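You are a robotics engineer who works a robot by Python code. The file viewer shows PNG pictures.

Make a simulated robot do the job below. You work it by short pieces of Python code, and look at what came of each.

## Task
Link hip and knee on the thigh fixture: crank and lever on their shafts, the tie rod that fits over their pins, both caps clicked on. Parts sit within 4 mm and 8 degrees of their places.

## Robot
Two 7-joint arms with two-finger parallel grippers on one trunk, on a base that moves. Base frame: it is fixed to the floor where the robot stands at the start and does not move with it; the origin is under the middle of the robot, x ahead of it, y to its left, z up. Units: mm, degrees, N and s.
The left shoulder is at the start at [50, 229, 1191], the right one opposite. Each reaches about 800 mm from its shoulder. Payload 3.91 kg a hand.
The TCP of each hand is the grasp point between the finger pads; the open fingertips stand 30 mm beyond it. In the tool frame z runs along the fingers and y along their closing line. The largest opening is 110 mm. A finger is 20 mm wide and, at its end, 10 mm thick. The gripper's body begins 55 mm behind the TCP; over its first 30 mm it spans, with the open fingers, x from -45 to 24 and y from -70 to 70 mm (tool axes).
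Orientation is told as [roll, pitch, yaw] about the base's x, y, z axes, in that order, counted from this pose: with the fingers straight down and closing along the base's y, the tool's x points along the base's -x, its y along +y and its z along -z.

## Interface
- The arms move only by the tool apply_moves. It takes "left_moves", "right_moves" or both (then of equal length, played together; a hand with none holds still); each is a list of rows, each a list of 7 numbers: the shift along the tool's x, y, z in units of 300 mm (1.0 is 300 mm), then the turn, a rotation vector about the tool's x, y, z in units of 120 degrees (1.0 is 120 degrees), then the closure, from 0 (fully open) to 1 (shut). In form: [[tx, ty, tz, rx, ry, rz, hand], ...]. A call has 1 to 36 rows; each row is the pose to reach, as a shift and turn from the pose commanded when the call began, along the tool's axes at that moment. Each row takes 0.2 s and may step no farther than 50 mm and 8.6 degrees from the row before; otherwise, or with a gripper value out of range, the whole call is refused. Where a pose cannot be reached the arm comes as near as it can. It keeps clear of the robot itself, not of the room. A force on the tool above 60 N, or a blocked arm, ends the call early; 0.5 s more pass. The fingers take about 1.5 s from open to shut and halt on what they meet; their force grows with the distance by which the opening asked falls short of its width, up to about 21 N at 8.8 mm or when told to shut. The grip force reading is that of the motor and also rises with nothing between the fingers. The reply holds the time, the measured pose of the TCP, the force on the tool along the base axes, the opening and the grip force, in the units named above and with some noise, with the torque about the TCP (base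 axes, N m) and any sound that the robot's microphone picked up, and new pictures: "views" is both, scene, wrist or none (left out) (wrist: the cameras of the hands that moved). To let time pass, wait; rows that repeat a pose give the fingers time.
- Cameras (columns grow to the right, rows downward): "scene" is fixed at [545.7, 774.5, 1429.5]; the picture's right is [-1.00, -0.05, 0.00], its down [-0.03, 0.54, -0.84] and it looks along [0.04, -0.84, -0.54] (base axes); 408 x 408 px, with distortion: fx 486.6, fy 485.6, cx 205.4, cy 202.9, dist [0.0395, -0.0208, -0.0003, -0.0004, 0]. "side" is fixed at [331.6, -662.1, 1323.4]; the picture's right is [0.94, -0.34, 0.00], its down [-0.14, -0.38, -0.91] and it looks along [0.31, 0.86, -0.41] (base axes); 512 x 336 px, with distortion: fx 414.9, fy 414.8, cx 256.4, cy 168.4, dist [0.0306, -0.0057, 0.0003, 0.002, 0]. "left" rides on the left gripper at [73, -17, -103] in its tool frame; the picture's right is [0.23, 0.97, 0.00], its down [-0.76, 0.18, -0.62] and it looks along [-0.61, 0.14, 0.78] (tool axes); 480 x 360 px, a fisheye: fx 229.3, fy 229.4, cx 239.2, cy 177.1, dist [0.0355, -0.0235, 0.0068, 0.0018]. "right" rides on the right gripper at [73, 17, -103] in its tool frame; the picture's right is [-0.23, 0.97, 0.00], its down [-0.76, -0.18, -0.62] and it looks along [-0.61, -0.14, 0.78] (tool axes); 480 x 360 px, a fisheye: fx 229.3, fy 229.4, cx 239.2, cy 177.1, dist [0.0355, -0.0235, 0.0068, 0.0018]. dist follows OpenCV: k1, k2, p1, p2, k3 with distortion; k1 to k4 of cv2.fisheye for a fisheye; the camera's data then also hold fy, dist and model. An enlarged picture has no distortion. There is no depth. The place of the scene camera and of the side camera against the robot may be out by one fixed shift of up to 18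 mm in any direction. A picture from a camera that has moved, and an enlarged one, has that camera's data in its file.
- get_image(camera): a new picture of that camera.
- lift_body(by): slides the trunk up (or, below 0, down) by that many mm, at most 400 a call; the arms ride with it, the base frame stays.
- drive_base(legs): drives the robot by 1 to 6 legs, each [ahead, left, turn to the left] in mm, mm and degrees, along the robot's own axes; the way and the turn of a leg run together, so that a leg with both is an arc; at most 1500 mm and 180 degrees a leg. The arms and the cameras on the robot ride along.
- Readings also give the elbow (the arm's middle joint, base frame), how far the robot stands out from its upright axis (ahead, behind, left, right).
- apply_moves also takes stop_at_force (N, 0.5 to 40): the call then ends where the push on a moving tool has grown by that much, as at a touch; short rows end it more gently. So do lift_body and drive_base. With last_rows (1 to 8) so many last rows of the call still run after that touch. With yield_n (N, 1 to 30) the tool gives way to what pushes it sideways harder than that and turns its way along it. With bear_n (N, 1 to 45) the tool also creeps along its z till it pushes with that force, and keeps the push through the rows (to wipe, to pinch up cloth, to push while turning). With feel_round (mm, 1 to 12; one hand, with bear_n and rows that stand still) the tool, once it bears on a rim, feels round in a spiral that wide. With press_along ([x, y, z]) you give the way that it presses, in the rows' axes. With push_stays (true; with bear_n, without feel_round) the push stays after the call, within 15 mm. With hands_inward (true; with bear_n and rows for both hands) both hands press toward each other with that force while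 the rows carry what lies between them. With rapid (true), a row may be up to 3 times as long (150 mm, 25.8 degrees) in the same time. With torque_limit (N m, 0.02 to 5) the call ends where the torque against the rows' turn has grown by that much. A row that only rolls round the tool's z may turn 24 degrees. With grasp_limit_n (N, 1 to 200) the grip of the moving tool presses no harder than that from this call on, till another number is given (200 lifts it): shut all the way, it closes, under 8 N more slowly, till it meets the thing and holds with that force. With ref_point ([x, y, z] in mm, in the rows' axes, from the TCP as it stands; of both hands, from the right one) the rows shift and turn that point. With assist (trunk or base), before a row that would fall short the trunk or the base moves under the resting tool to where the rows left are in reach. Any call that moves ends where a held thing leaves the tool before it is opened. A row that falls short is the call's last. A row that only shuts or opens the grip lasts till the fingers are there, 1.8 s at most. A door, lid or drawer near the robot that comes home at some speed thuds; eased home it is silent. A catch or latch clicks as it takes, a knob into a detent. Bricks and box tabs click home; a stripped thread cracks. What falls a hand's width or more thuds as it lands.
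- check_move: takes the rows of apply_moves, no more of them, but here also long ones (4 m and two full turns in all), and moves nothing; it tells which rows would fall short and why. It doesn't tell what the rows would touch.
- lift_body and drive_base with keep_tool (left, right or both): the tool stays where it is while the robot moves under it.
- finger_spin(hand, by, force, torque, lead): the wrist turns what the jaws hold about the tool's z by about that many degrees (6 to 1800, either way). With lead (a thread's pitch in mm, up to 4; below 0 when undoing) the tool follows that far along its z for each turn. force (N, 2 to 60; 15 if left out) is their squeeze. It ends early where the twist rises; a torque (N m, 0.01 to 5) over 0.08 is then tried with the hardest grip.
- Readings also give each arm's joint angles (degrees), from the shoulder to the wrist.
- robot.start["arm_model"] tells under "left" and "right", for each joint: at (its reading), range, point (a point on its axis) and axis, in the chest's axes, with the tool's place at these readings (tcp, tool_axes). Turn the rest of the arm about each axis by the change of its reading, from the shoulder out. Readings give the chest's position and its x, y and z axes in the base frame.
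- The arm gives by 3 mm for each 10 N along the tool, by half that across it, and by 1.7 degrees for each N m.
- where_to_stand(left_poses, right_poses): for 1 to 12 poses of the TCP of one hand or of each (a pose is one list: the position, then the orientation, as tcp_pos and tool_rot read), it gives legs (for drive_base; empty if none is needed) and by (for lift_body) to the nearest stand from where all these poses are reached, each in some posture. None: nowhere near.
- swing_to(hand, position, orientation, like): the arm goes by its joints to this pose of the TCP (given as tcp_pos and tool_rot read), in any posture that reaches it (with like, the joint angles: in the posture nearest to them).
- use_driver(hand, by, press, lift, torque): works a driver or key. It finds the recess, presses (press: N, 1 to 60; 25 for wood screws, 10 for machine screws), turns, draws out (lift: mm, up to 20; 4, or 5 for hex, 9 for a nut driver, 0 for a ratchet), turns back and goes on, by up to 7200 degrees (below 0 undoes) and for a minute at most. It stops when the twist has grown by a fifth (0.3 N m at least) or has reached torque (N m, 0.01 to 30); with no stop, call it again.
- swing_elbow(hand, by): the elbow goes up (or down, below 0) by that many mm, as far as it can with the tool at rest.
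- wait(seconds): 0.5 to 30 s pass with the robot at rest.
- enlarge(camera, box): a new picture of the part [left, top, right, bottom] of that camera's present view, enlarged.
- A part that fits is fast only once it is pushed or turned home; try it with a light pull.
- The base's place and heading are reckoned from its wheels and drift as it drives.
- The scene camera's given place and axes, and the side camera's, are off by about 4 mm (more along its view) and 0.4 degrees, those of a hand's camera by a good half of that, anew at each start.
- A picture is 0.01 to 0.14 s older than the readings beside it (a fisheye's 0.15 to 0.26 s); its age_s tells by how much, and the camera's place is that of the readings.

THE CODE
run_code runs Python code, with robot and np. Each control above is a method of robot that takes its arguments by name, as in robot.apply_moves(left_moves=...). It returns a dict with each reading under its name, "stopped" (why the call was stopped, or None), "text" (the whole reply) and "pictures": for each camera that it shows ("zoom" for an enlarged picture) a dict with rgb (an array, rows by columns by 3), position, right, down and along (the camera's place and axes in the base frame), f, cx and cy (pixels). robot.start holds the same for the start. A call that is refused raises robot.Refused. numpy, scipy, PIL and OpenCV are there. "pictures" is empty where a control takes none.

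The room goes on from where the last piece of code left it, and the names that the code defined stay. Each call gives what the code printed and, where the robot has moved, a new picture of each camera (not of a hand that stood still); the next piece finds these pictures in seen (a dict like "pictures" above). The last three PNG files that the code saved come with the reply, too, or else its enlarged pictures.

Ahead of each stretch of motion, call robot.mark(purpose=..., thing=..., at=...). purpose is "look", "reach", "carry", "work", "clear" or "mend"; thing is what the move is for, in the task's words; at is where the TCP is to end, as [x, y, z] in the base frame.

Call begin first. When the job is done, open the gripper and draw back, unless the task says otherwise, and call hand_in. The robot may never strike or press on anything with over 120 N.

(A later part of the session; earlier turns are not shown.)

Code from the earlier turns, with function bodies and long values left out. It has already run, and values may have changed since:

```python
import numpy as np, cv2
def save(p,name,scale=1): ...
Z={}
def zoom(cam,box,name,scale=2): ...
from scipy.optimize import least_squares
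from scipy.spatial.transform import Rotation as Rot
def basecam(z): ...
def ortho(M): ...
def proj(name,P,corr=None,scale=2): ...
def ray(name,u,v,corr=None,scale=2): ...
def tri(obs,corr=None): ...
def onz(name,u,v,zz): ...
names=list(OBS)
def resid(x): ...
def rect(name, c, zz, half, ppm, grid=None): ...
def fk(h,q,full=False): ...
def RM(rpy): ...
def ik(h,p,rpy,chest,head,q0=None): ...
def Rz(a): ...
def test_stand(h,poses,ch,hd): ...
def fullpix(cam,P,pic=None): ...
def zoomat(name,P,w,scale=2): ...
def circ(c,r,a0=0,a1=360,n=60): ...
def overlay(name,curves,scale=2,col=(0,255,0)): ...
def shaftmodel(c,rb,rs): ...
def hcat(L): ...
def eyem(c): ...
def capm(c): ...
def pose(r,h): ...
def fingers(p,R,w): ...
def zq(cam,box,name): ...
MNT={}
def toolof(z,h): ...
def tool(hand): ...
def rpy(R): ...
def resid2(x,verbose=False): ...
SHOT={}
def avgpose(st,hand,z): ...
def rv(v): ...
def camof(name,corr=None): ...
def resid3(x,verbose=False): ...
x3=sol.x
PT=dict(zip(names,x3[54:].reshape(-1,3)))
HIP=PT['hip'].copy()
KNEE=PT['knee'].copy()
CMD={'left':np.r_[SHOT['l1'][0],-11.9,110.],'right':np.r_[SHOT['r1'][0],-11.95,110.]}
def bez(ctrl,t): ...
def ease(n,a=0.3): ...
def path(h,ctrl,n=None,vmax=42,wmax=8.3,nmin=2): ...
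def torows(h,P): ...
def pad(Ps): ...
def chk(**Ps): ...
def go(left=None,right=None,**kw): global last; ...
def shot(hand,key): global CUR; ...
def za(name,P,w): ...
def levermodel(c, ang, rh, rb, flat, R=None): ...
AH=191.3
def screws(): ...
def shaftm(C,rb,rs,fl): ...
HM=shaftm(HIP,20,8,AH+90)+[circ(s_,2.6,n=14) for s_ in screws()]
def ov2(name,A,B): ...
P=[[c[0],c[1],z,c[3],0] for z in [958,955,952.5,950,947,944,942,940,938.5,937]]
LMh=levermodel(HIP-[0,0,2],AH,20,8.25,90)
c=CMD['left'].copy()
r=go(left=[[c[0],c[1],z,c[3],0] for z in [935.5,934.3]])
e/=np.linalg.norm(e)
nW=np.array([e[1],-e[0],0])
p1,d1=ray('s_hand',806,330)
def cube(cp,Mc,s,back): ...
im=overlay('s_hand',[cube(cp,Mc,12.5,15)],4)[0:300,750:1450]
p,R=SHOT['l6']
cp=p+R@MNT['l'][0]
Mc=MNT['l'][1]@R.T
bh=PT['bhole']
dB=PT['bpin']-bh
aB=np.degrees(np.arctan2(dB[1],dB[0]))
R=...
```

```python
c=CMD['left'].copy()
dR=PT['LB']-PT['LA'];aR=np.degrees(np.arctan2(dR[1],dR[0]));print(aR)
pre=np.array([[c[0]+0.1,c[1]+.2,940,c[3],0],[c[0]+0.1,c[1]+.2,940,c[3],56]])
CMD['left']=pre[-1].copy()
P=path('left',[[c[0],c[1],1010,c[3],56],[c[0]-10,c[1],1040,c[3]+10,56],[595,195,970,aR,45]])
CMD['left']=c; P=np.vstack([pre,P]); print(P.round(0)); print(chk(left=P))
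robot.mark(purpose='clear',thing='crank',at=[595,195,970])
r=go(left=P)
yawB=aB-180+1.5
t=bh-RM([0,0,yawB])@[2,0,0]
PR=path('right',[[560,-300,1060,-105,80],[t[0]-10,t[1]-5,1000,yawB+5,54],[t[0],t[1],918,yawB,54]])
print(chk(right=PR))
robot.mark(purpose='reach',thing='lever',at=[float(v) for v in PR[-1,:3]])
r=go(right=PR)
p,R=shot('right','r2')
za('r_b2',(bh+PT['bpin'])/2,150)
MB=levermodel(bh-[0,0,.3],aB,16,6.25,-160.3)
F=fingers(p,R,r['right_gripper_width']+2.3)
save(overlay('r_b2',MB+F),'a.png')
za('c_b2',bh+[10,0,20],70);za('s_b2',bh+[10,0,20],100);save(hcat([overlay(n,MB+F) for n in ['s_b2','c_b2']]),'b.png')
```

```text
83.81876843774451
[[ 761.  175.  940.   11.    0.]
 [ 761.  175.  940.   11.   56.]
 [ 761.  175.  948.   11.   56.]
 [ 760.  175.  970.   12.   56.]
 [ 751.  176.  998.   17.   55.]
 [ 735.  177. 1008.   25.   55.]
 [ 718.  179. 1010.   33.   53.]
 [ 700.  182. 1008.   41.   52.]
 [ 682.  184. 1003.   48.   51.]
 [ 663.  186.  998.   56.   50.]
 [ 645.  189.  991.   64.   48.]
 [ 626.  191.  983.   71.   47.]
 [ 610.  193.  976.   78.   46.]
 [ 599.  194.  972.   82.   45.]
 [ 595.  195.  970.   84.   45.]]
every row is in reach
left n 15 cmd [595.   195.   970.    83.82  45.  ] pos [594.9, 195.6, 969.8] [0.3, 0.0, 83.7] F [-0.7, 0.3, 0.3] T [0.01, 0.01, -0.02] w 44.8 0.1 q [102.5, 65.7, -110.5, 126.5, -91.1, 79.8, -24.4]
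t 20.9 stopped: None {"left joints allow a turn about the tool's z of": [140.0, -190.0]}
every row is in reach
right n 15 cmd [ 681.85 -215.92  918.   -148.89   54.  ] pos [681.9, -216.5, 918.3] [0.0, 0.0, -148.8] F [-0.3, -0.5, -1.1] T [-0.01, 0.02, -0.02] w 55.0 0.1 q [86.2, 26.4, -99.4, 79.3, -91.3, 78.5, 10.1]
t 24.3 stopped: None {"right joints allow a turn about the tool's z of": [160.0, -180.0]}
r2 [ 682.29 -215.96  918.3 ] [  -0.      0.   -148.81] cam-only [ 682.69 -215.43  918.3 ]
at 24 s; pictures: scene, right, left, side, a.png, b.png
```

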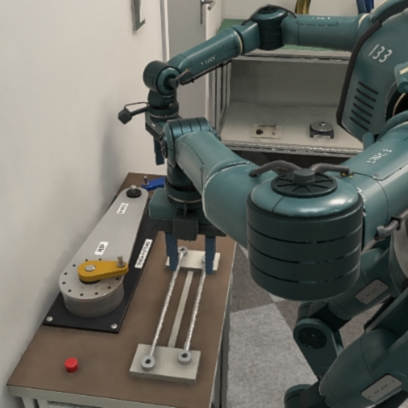

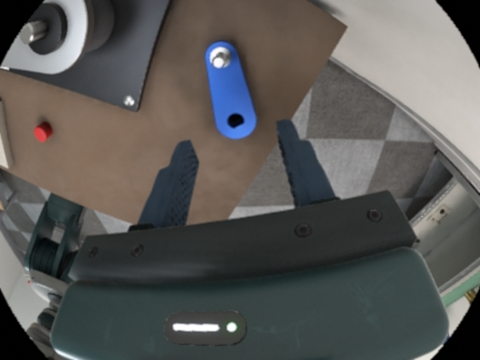

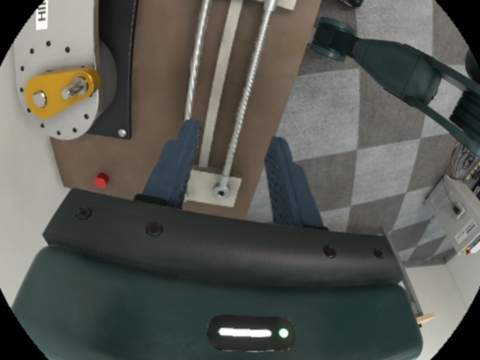

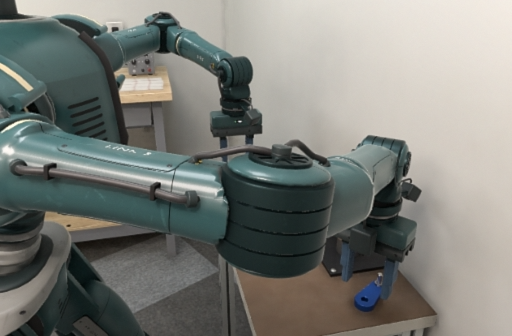

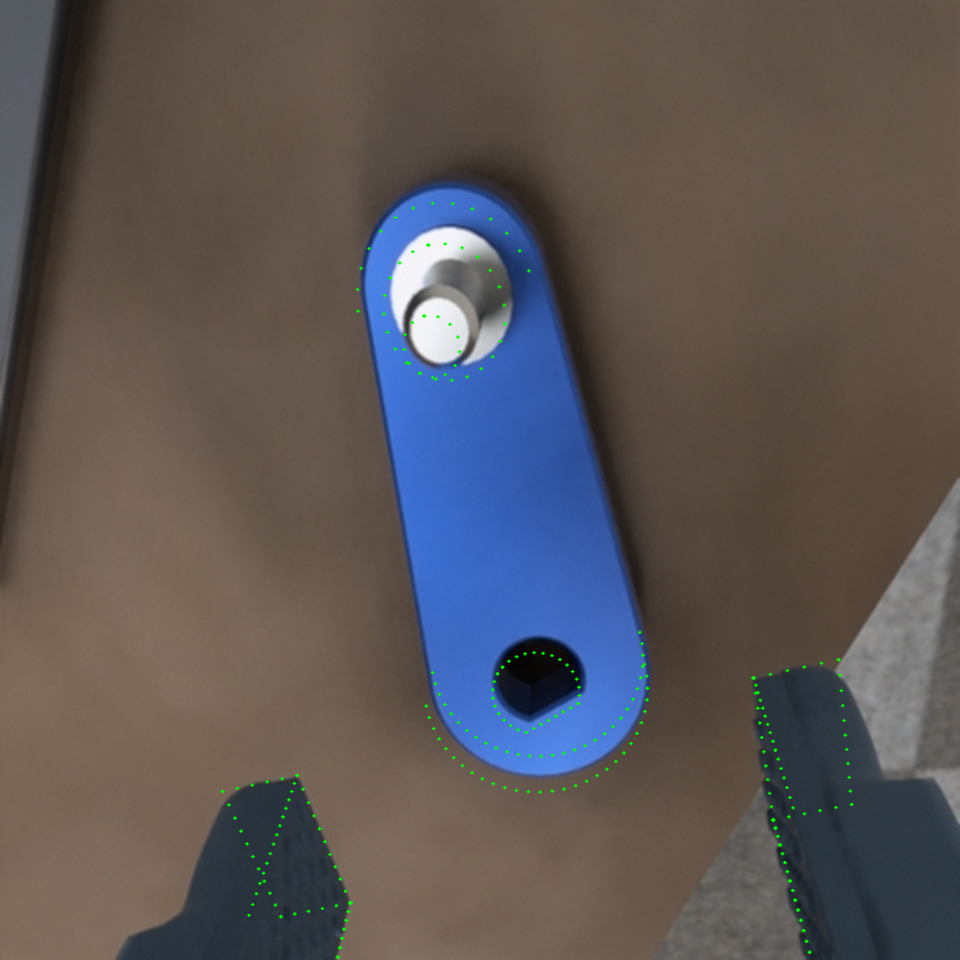

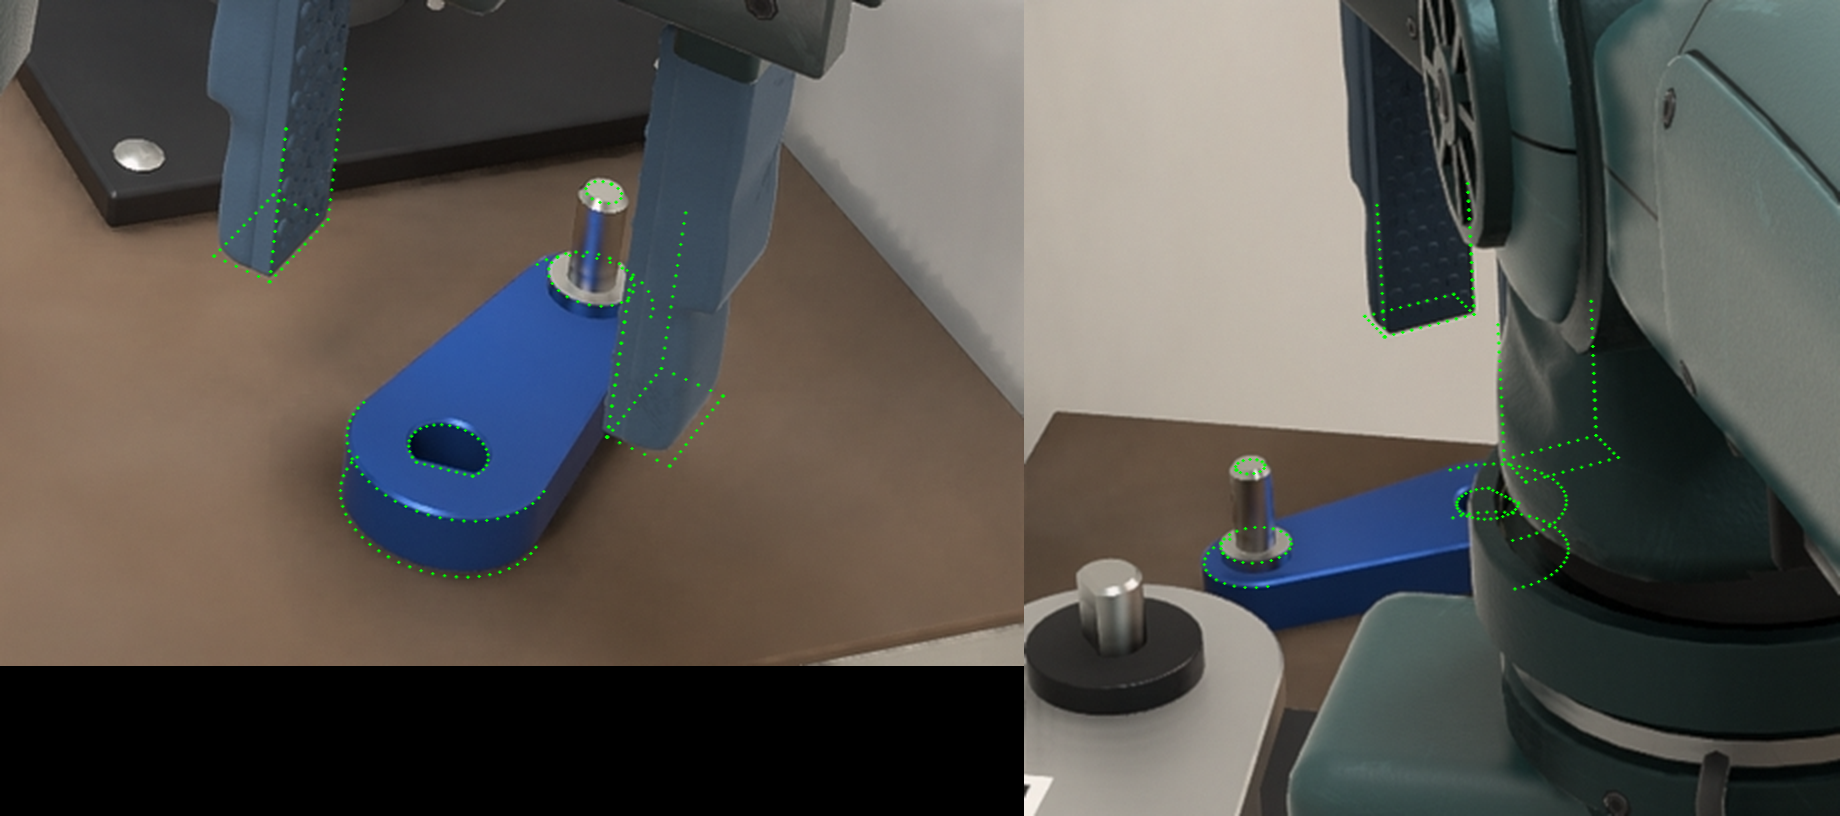

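```python
p,R=shot('right','r2')
za('r_b2',(bh+PT['bpin'])/2,150);print(Z['r_b2']['age_s'])
save(overlay('r_b2',MB+F),'a.png')
za('r_k2',KNEE,50);za('r_k3',KNEE-[20,0,30],150)
KM=shaftm(KNEE,16,6,31.5)
save(hcat([rect('r_k2',KNEE,KNEE[2],12.5,30),overlay('r_k3',KM+[np.array(list(PT.values()))])]),'b.png')
za('r_b2b',bh,40);save(rect('r_b2b',bh,bh[2],12.5,30),'c.png')
```

```text
r2 [ 682.29 -215.96  918.3 ] [  -0.      0.   -148.81] cam-only [ 682.69 -215.43  918.3 ]
0.205
at 24 s; pictures: a.png, b.png, c.png
```

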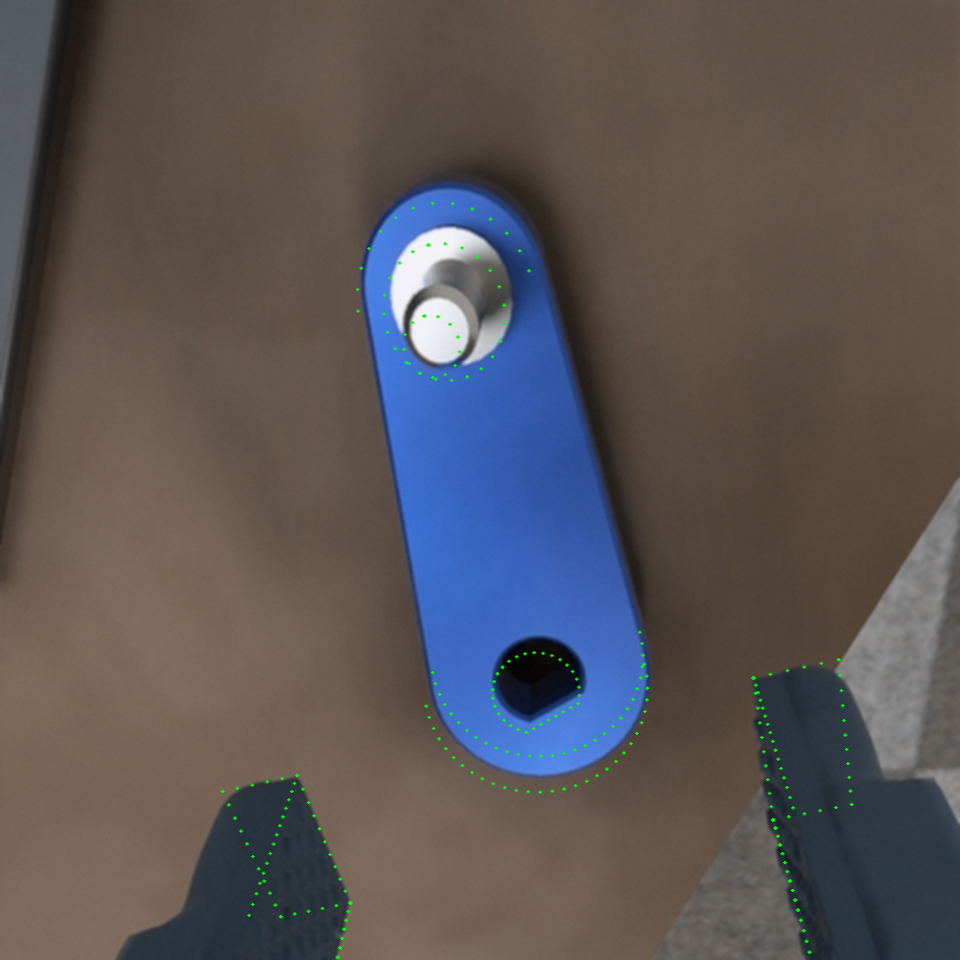

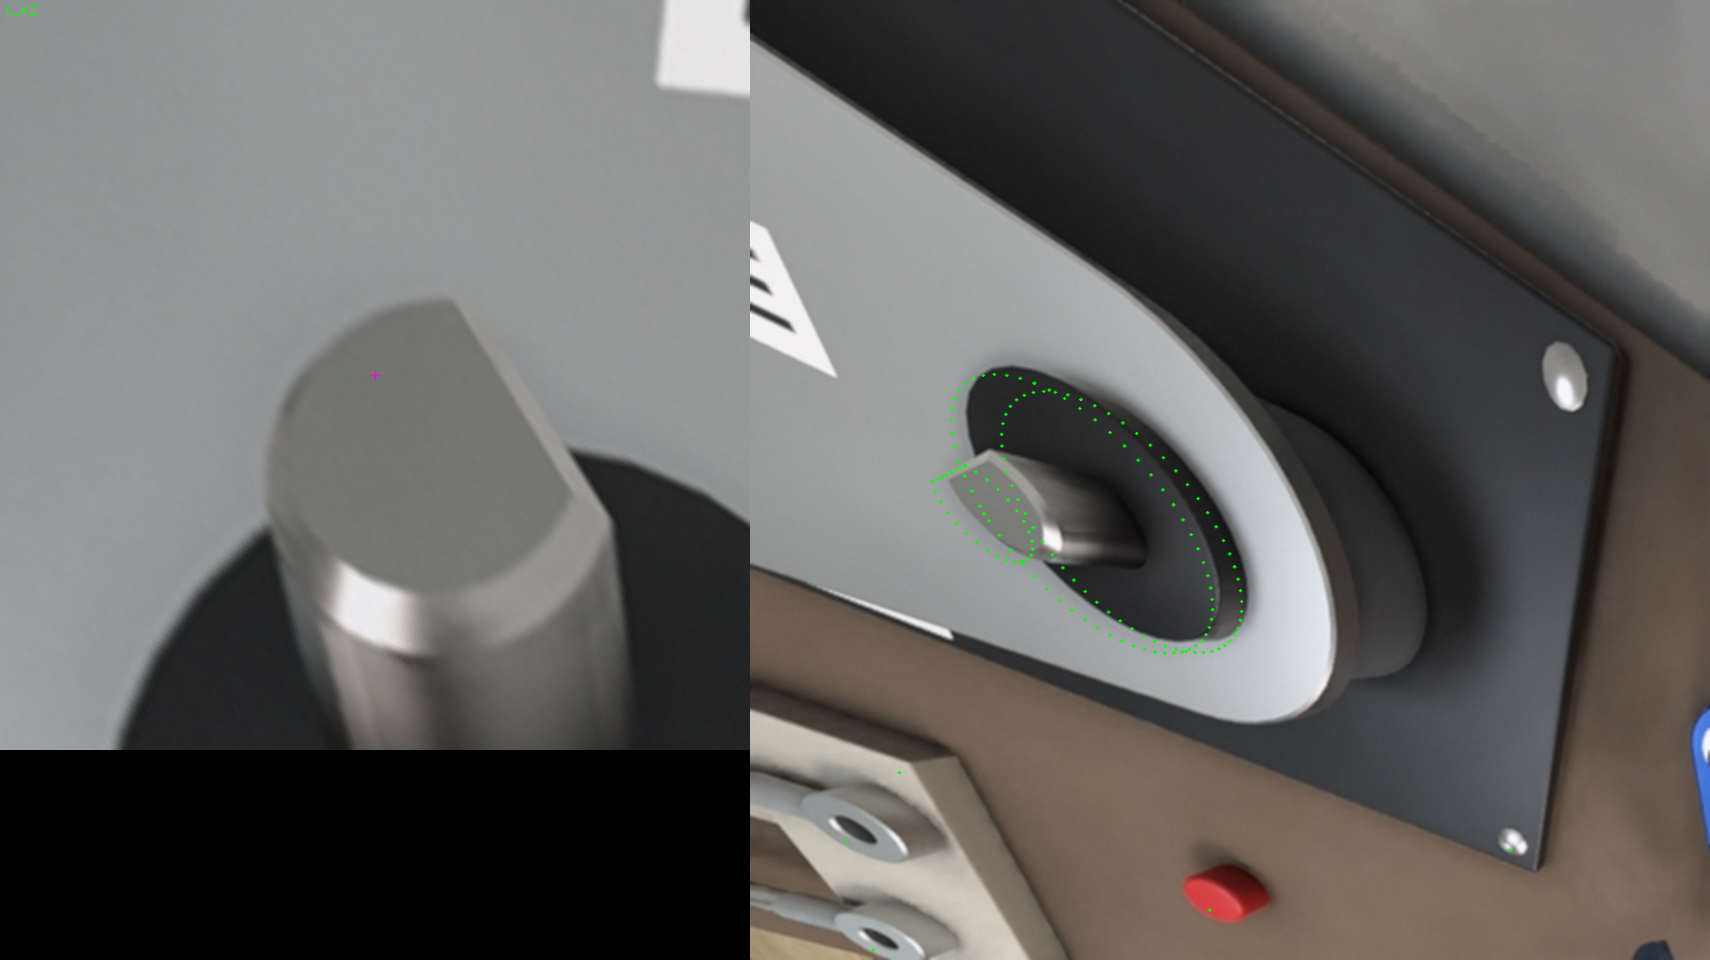

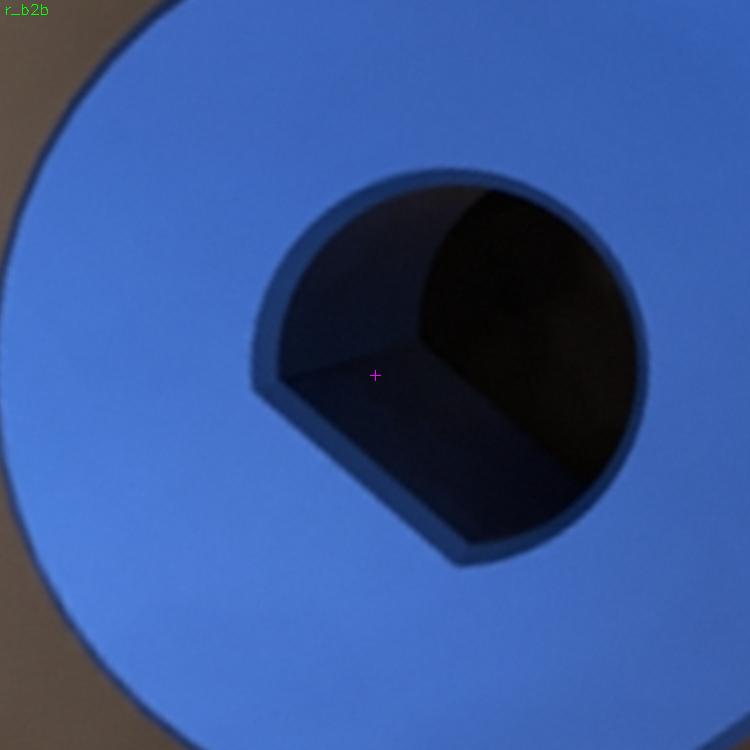

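```python
c=CMD['right'].copy(); tgt=[c[0]+.2,c[1],882,c[3],48]
robot.mark(purpose='reach',thing='lever',at=tgt[:3])
P=path('right',[tgt],n=5); P=np.vstack([P,P[-1]*[1,1,1,1,0]])
r=go(right=P)
p,R=shot('right','r3')
za('r_b3',(bh+PT['bpin'])/2,190);za('r_k3',KNEE-[20,0,30],150)
F=fingers(p,R,r['right_gripper_width']+2.3)
save(hcat([overlay('r_b3',MB+F),overlay('r_k3',KM+[np.array(list(PT.values()))])]),'a.png')
za('c_b3',bh+[10,0,10],60);za('s_b3',bh+[10,0,10],80);save(hcat([overlay(n,MB+F) for n in ['s_b3','c_b3']]),'b.png')
shot('left','l7')
za('l_h7',HIP+[-25,0,0],110);za('c_h7',HIP+[-25,0,0],70);save(hcat([ov2(n,HM,LMh) for n in ['l_h7','c_h7']]),'c.png')
```

```text
right n 6 cmd [ 682.05 -215.92  882.   -148.89    0.  ] pos [683.0, -214.6, 881.9] [0.0, 0.1, -149.1] F [0.3, 0.4, 0.6] T [0.02, 0.01, 0.03] w 31.6 20.8 q [82.7, 25.2, -100.6, 77.1, -93.5, 75.2, 9.9]
t 26.3 stopped: None {"right joints allow a turn about the tool's z of": [160.0, -180.0]}
r3 [ 682.64 -214.8   882.35] [   0.      0.01 -148.97] cam-only [ 682.27 -215.    882.79]
l7 [595.26 195.04 969.7 ] [ 0.3  -0.04 83.62] cam-only [595.33 194.48 969.4 ]
at 26 s; pictures: scene, right, side, a.png, b.png, c.png
```

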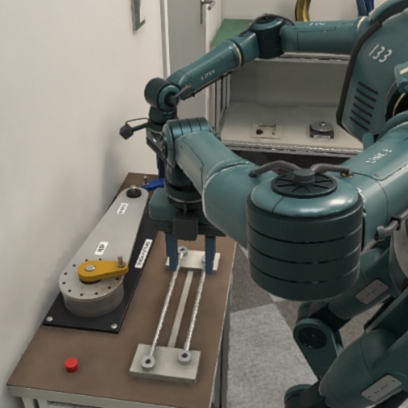

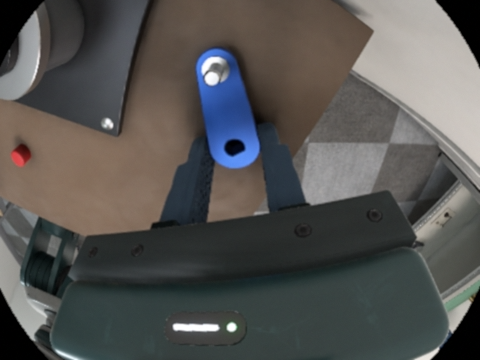

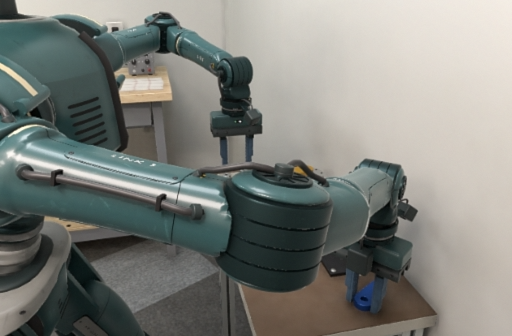

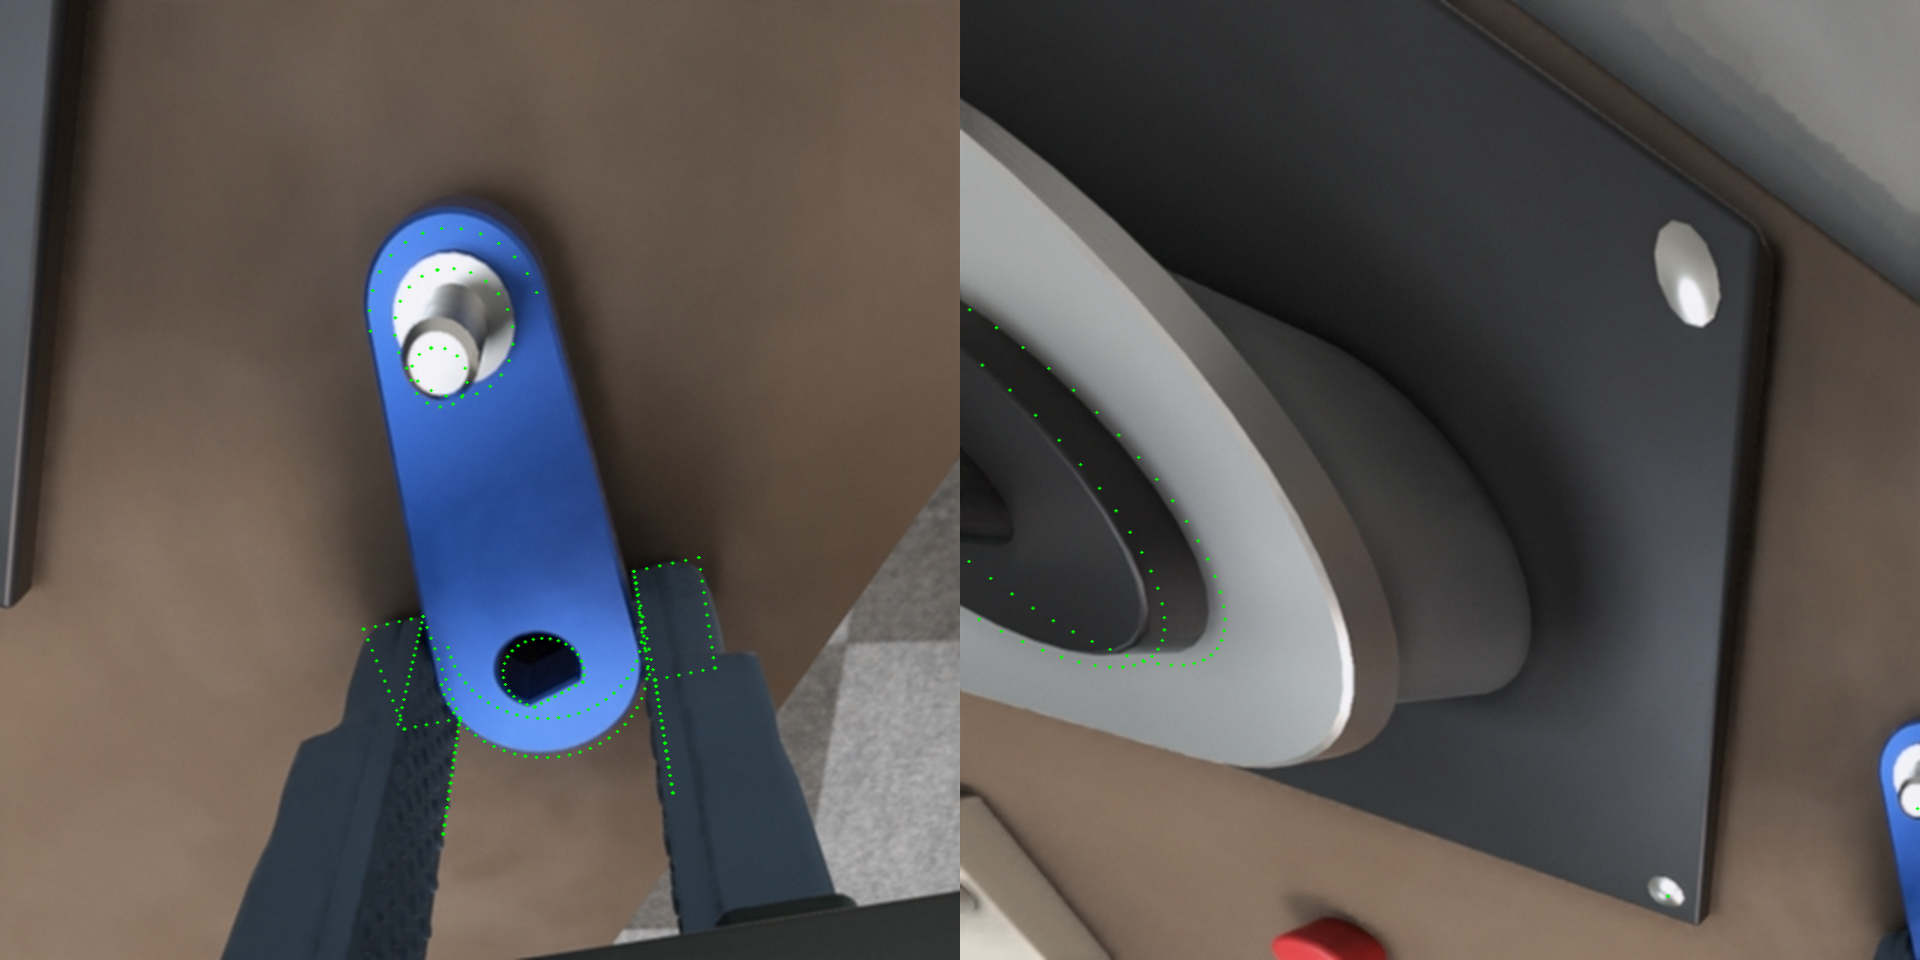

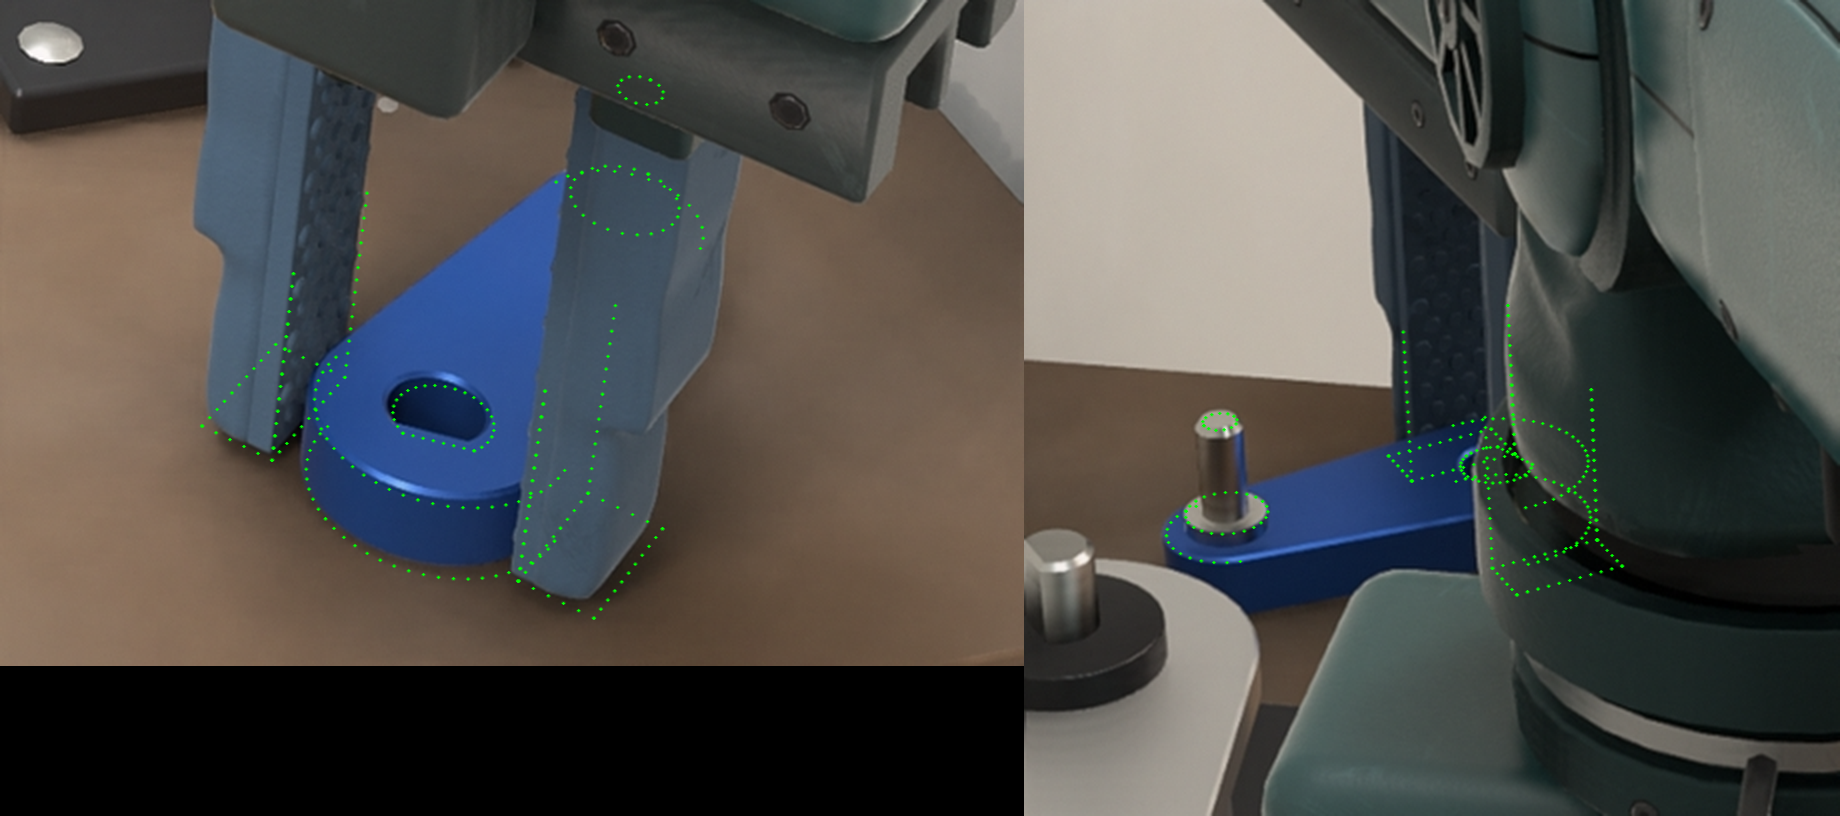

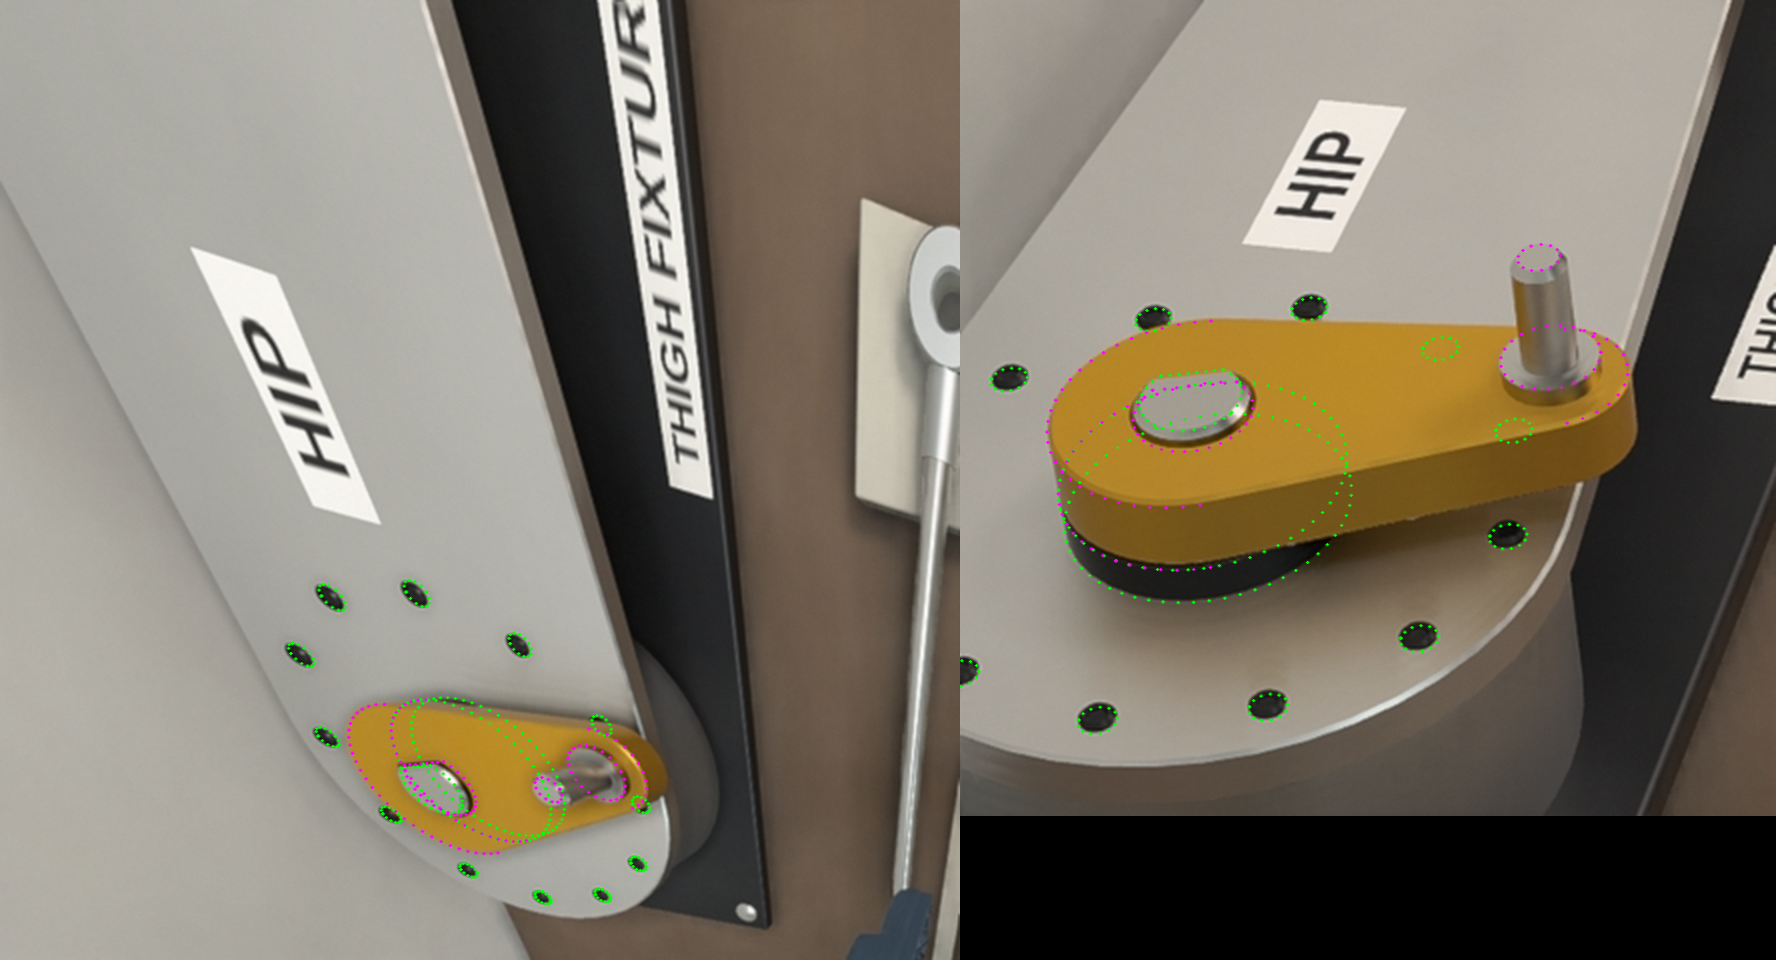

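```python
ims=[]
for k,cam,pts in [('l','left',[(84,213),(154,229),(329,252),(378,254)]),('r','right',[(93,252),(138,251),(303,231),(375,216)])]:
    row=[]
    for i,(u,v) in enumerate(pts):
        z=zq(cam,[u-20,v-20,u+20,v+20],f'{k}_scr{i}'); z['shot']=k+'1'
        row.append(np.clip(z['rgb'].astype(float)*2.2,0,255).astype(np.uint8))
    ims.append(hcat(row))
save(np.vstack(ims),'a.png')
L=[]
for nm,P_ in [('r_3a',PT['rivK']),('r_3b',PT['tFR']),('r_3c',PT['capA']),('r_3d',PT['bpin']),('r_3e',bh)]:
    za(nm,P_,50);L.append(overlay(nm,[P_],1))
save(np.vstack([hcat(L[:3]),hcat(L[3:]+[L[0]*0])]),'b.png')
```

```text
at 26 s; pictures: a.png, b.png
```

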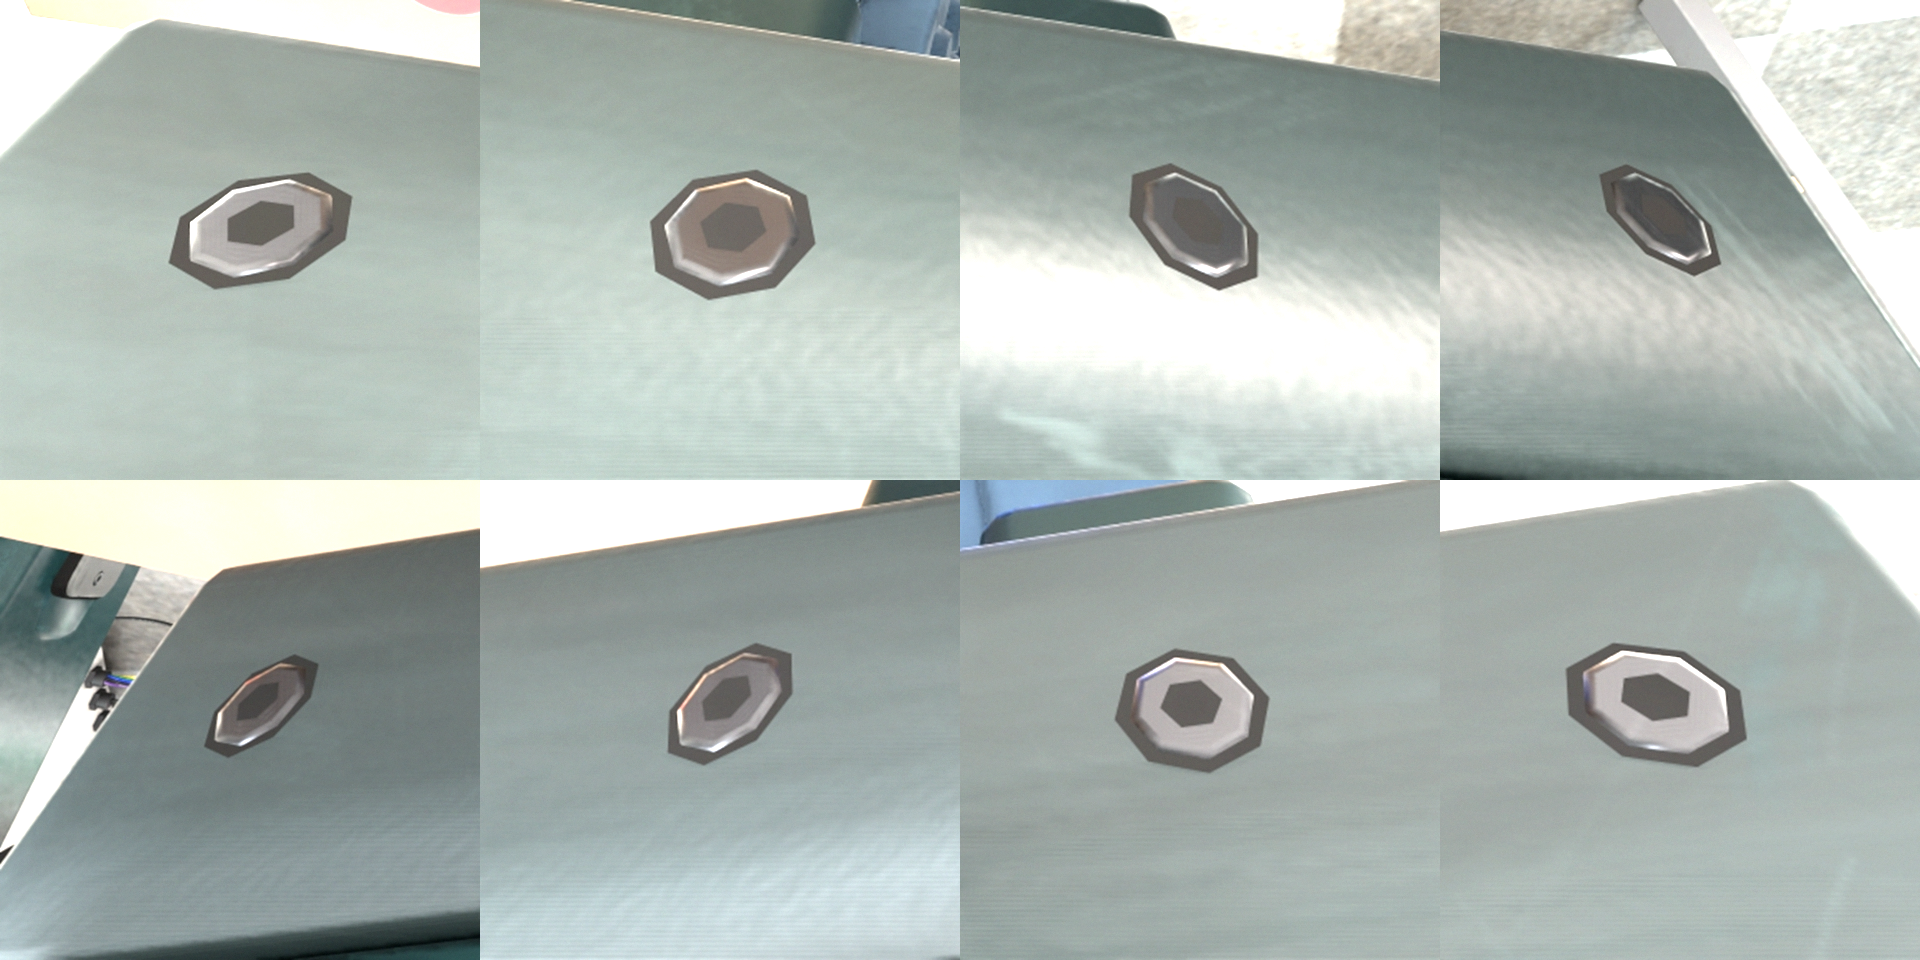

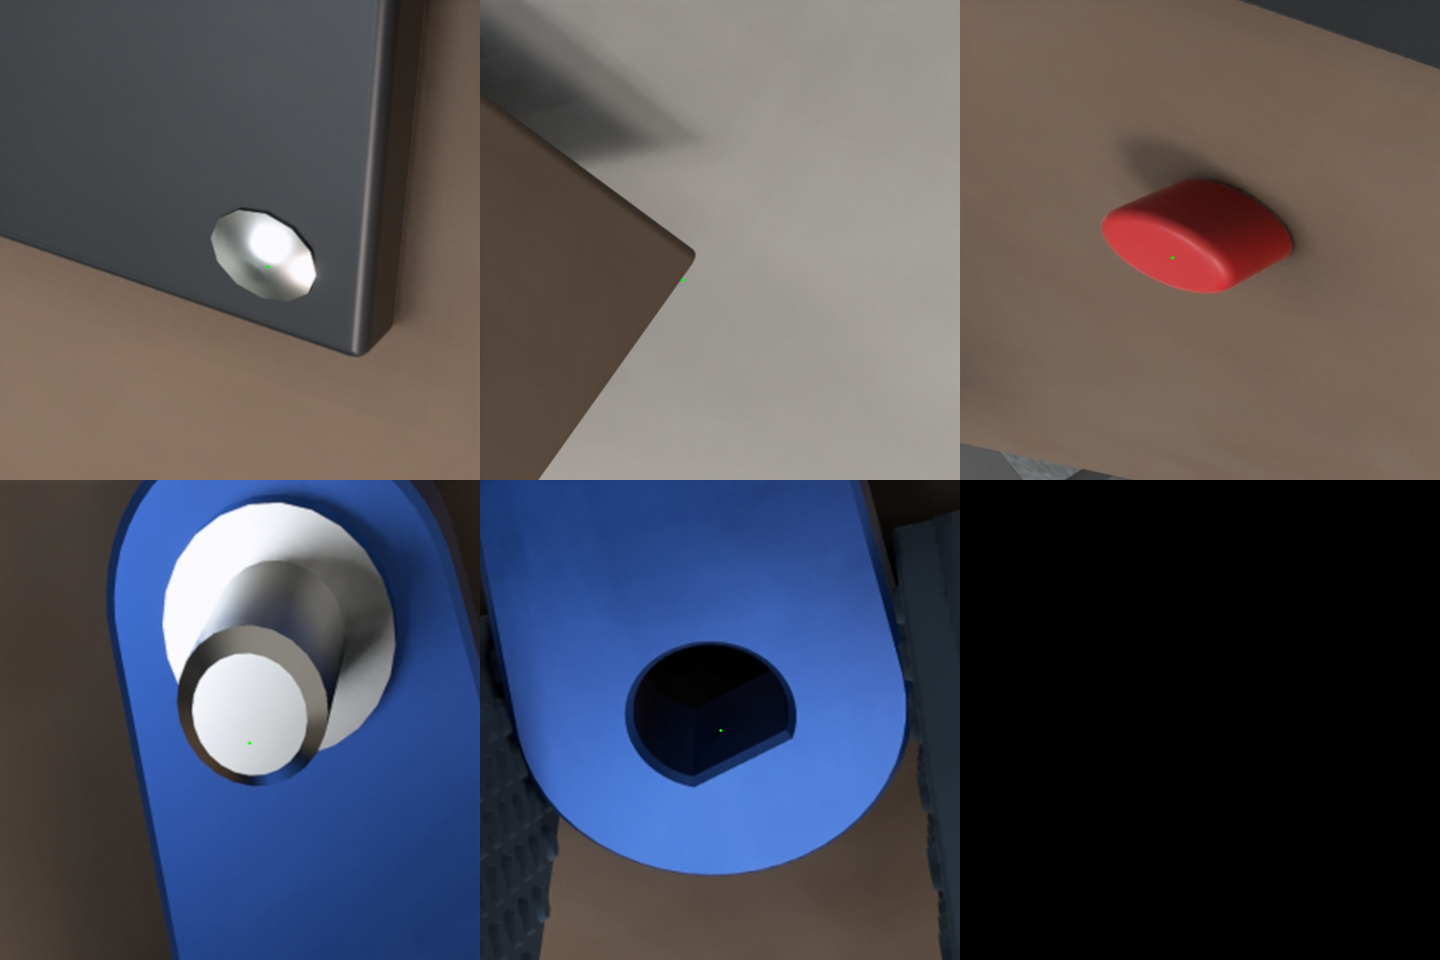

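```python
def two(u,v): return (u*2+.5,v*2+.5)
SCR={'l':[(261,223),(253,226),(238,222),(225,216)],'r':[(258,221),(246,218),(231,223),(215,217)]}
S3=avgpose(last,'right',Z['r_3a'])
def resid4(x,verbose=False):
    n3=len(x3); r=list(resid3(x[:n3],verbose)); y=x[n3:]
    corr={c:x[6*i:6*i+6] for i,c in enumerate('sclr')}; d=dict(zip(names,x[54:n3].reshape(-1,3))); fg=x[27:30]
    xs,y1,y2,zs=y[:4]; s_=y[4:10]; lv=y[10:13]; w=y[13]; E=[]
    for k in 'lr':
        p,R=SHOT[k+'1']
        for i,yy in enumerate([-y2,-y1,y1,y2]): E.append((proj(f'{k}_scr{i}',p+R@[xs,yy,zs],corr)[0]-two(*SCR[k][i]))/3)
    SHOT['r3']=(S3[0]+s_[:3],rv(s_[3:])@S3[1]); r+=list(s_[:3]/0.6)+list(s_[3:]/0.08)
    b=np.array([lv[0],lv[1],d['yhole'][2]]); pin=b+Rz(lv[2])@[50,0,21.2]
    for nm,Q,uv,sg in [('r_3a',d['rivK'],(264,255),4),('r_3b',d['tFR'],(217,254),6),('r_3c',d['capA'],(204,254),5),('r_3d',pin,(250,234),3),('r_3e',b,(231,236),3)]:
        E.append((proj(nm,Q,corr)[0]-two(*uv))/sg)
    E.append((proj('c_b3',pin,corr)[0]-[193,419])/1.5);E.append((proj('s_b3',b,corr)[0]-[438,405])/1.5)
    p,R=SHOT['r3']
    E.append((proj('s_b3',p+R@[-fg[0],-w,fg[2]],corr)[0]-[272,452])/2);E.append((proj('s_b3',p+R@[-fg[0],w,fg[2]],corr)[0]-[512,572])/2)
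    if verbose: print(np.array(E).T)
    return np.r_[r,np.ravel(E)]
sol=least_squares(resid4,np.r_[x3,24,30,50,-62,np.zeros(6),bh[0],bh[1],aB,16.5],method='lm',max_nfev=3000); x4=sol.x; print(sol.cost)
resid4(x4,True)
CORR={c:x4[6*i:6*i+6] for i,c in enumerate('sclr')}; print(CORR,x4[24:30],x4[len(x3):]);print(x4[30:54].reshape(4,6))
PTo=PT;PT=dict(zip(names,x4[54:len(x3)].reshape(-1,3)))
for n in ['hip','knee','bhole','capA','capB','LA','LB','tNR','tFR']: print(n,PT[n],PT[n]-PTo[n])
print('L',np.linalg.norm(PT['LA']-PT['LB']),'HK',np.linalg.norm(PT['hip']-PT['knee']))
lv=x4[len(x3)+10:len(x3)+13];p,R=SHOT['r3'];b=np.array([lv[0],lv[1],PT['yhole'][2]])
inB=(R.T@(b-p),R.T@Rz(lv[2]));print(p,inB[0],Rot.from_matrix(inB[1]).as_euler('xyz',degrees=True))
```

```text
87.44839415051435
ypin l_A1 [-0.44 -2.11]
capA l_rodA [-1.66  2.16]
capA r_A1 [3.3  0.32]
capB r_rodB [-0.19  2.85]
capB l_B1 [2.28 1.12]
capB r_B1 [ 2.63 -0.6 ]
tNL l_rodB [0.32 2.08]
l_fa1 [0.14 1.75]
l_fa1 [ 0.02 -0.21]
l_fb1 [-1.39  2.02]
l_fb1 [-1.08 -0.52]
r_fa1 [-0.54 -1.16]
r_fa1 [ 0.36 -1.91]
r_fb1 [-0.8  -1.02]
r_fb1 [ 1.29 -1.75]
s_f1 [-2.13 -2.33]
s_f1 [-0.25 -1.32]
c_f1 [0.22 0.08]
c_f1 [ 0.23 -0.38]
c_fr1 [ 0.73 -1.53]
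s_hand [3.32 0.95]
c_hand [-1.03  1.72]
[[-0.1   0.15  0.35 -0.35 -0.25  0.26  0.2  -0.16  0.28 -0.78  1.05  0.04 -0.2   0.51 -0.34 -0.86 -0.41]
 [-0.54  0.43 -0.46 -0.08  0.51  0.27  0.2  -0.21  0.21  2.01 -0.23 -0.32 -0.19  0.31  1.23  1.41  0.5 ]]
{'s': array([ 8.07, -9.89,  2.99,  0.1 ,  0.23, -0.  ]), 'c': array([-4.15, -9.91, -9.44,  0.25, -0.27, -0.06]), 'l': array([ 2.31, -0.87,  3.36, -0.01, -0.34, -0.03]), 'r': array([ 2.19, -1.78,  0.68,  0.08, -0.06, -0.01])} [ 5.44 -1.14  0.11  9.74 55.86 29.9 ] [  23.57   25.16   45.85  -64.58   -0.17   -0.02   -0.14   -0.06    0.03   -0.03  683.92 -213.95   28.51   16.63]
[[-0.19  0.05 -0.18  0.06 -0.04  0.03]
 [ 0.21 -0.05 -0.13 -0.01 -0.02 -0.06]
 [ 0.15  0.06  0.39 -0.05  0.13 -0.02]
 [-0.08 -0.05 -0.02  0.03 -0.04  0.05]]
hip [762.75 175.13 921.59] [ 0.45  0.15 -0.65]
knee [734.88 -83.37 921.5 ] [ 0.54 -0.03 -0.68]
bhole [ 684.13 -215.04  861.53] [ 0.56 -0.15 -0.93]
capA [622.17 -27.28 862.04] [ 0.31  0.05 -0.76]
capB [762.93 315.99 862.01] [ 0.44  0.36 -0.82]
LA [622.54  59.35 871.52] [ 0.26  0.06 -0.77]
LB [650.39 317.29 871.5 ] [ 0.19  0.26 -0.8 ]
tNR [ 495.38 -237.78  849.2 ] [ 0.42 -0.19 -0.95]
tFR [ 783.01 -269.16  849.06] [ 1.05 -0.28 -1.  ]
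L 259.4387981002533 HK 260.0041680203629
[ 682.47 -214.82  882.21] [ 1.71 -0.01 20.6 ] [-179.96    0.04    2.5 ]
at 26 s; pictures: none, as the robot has not moved
```

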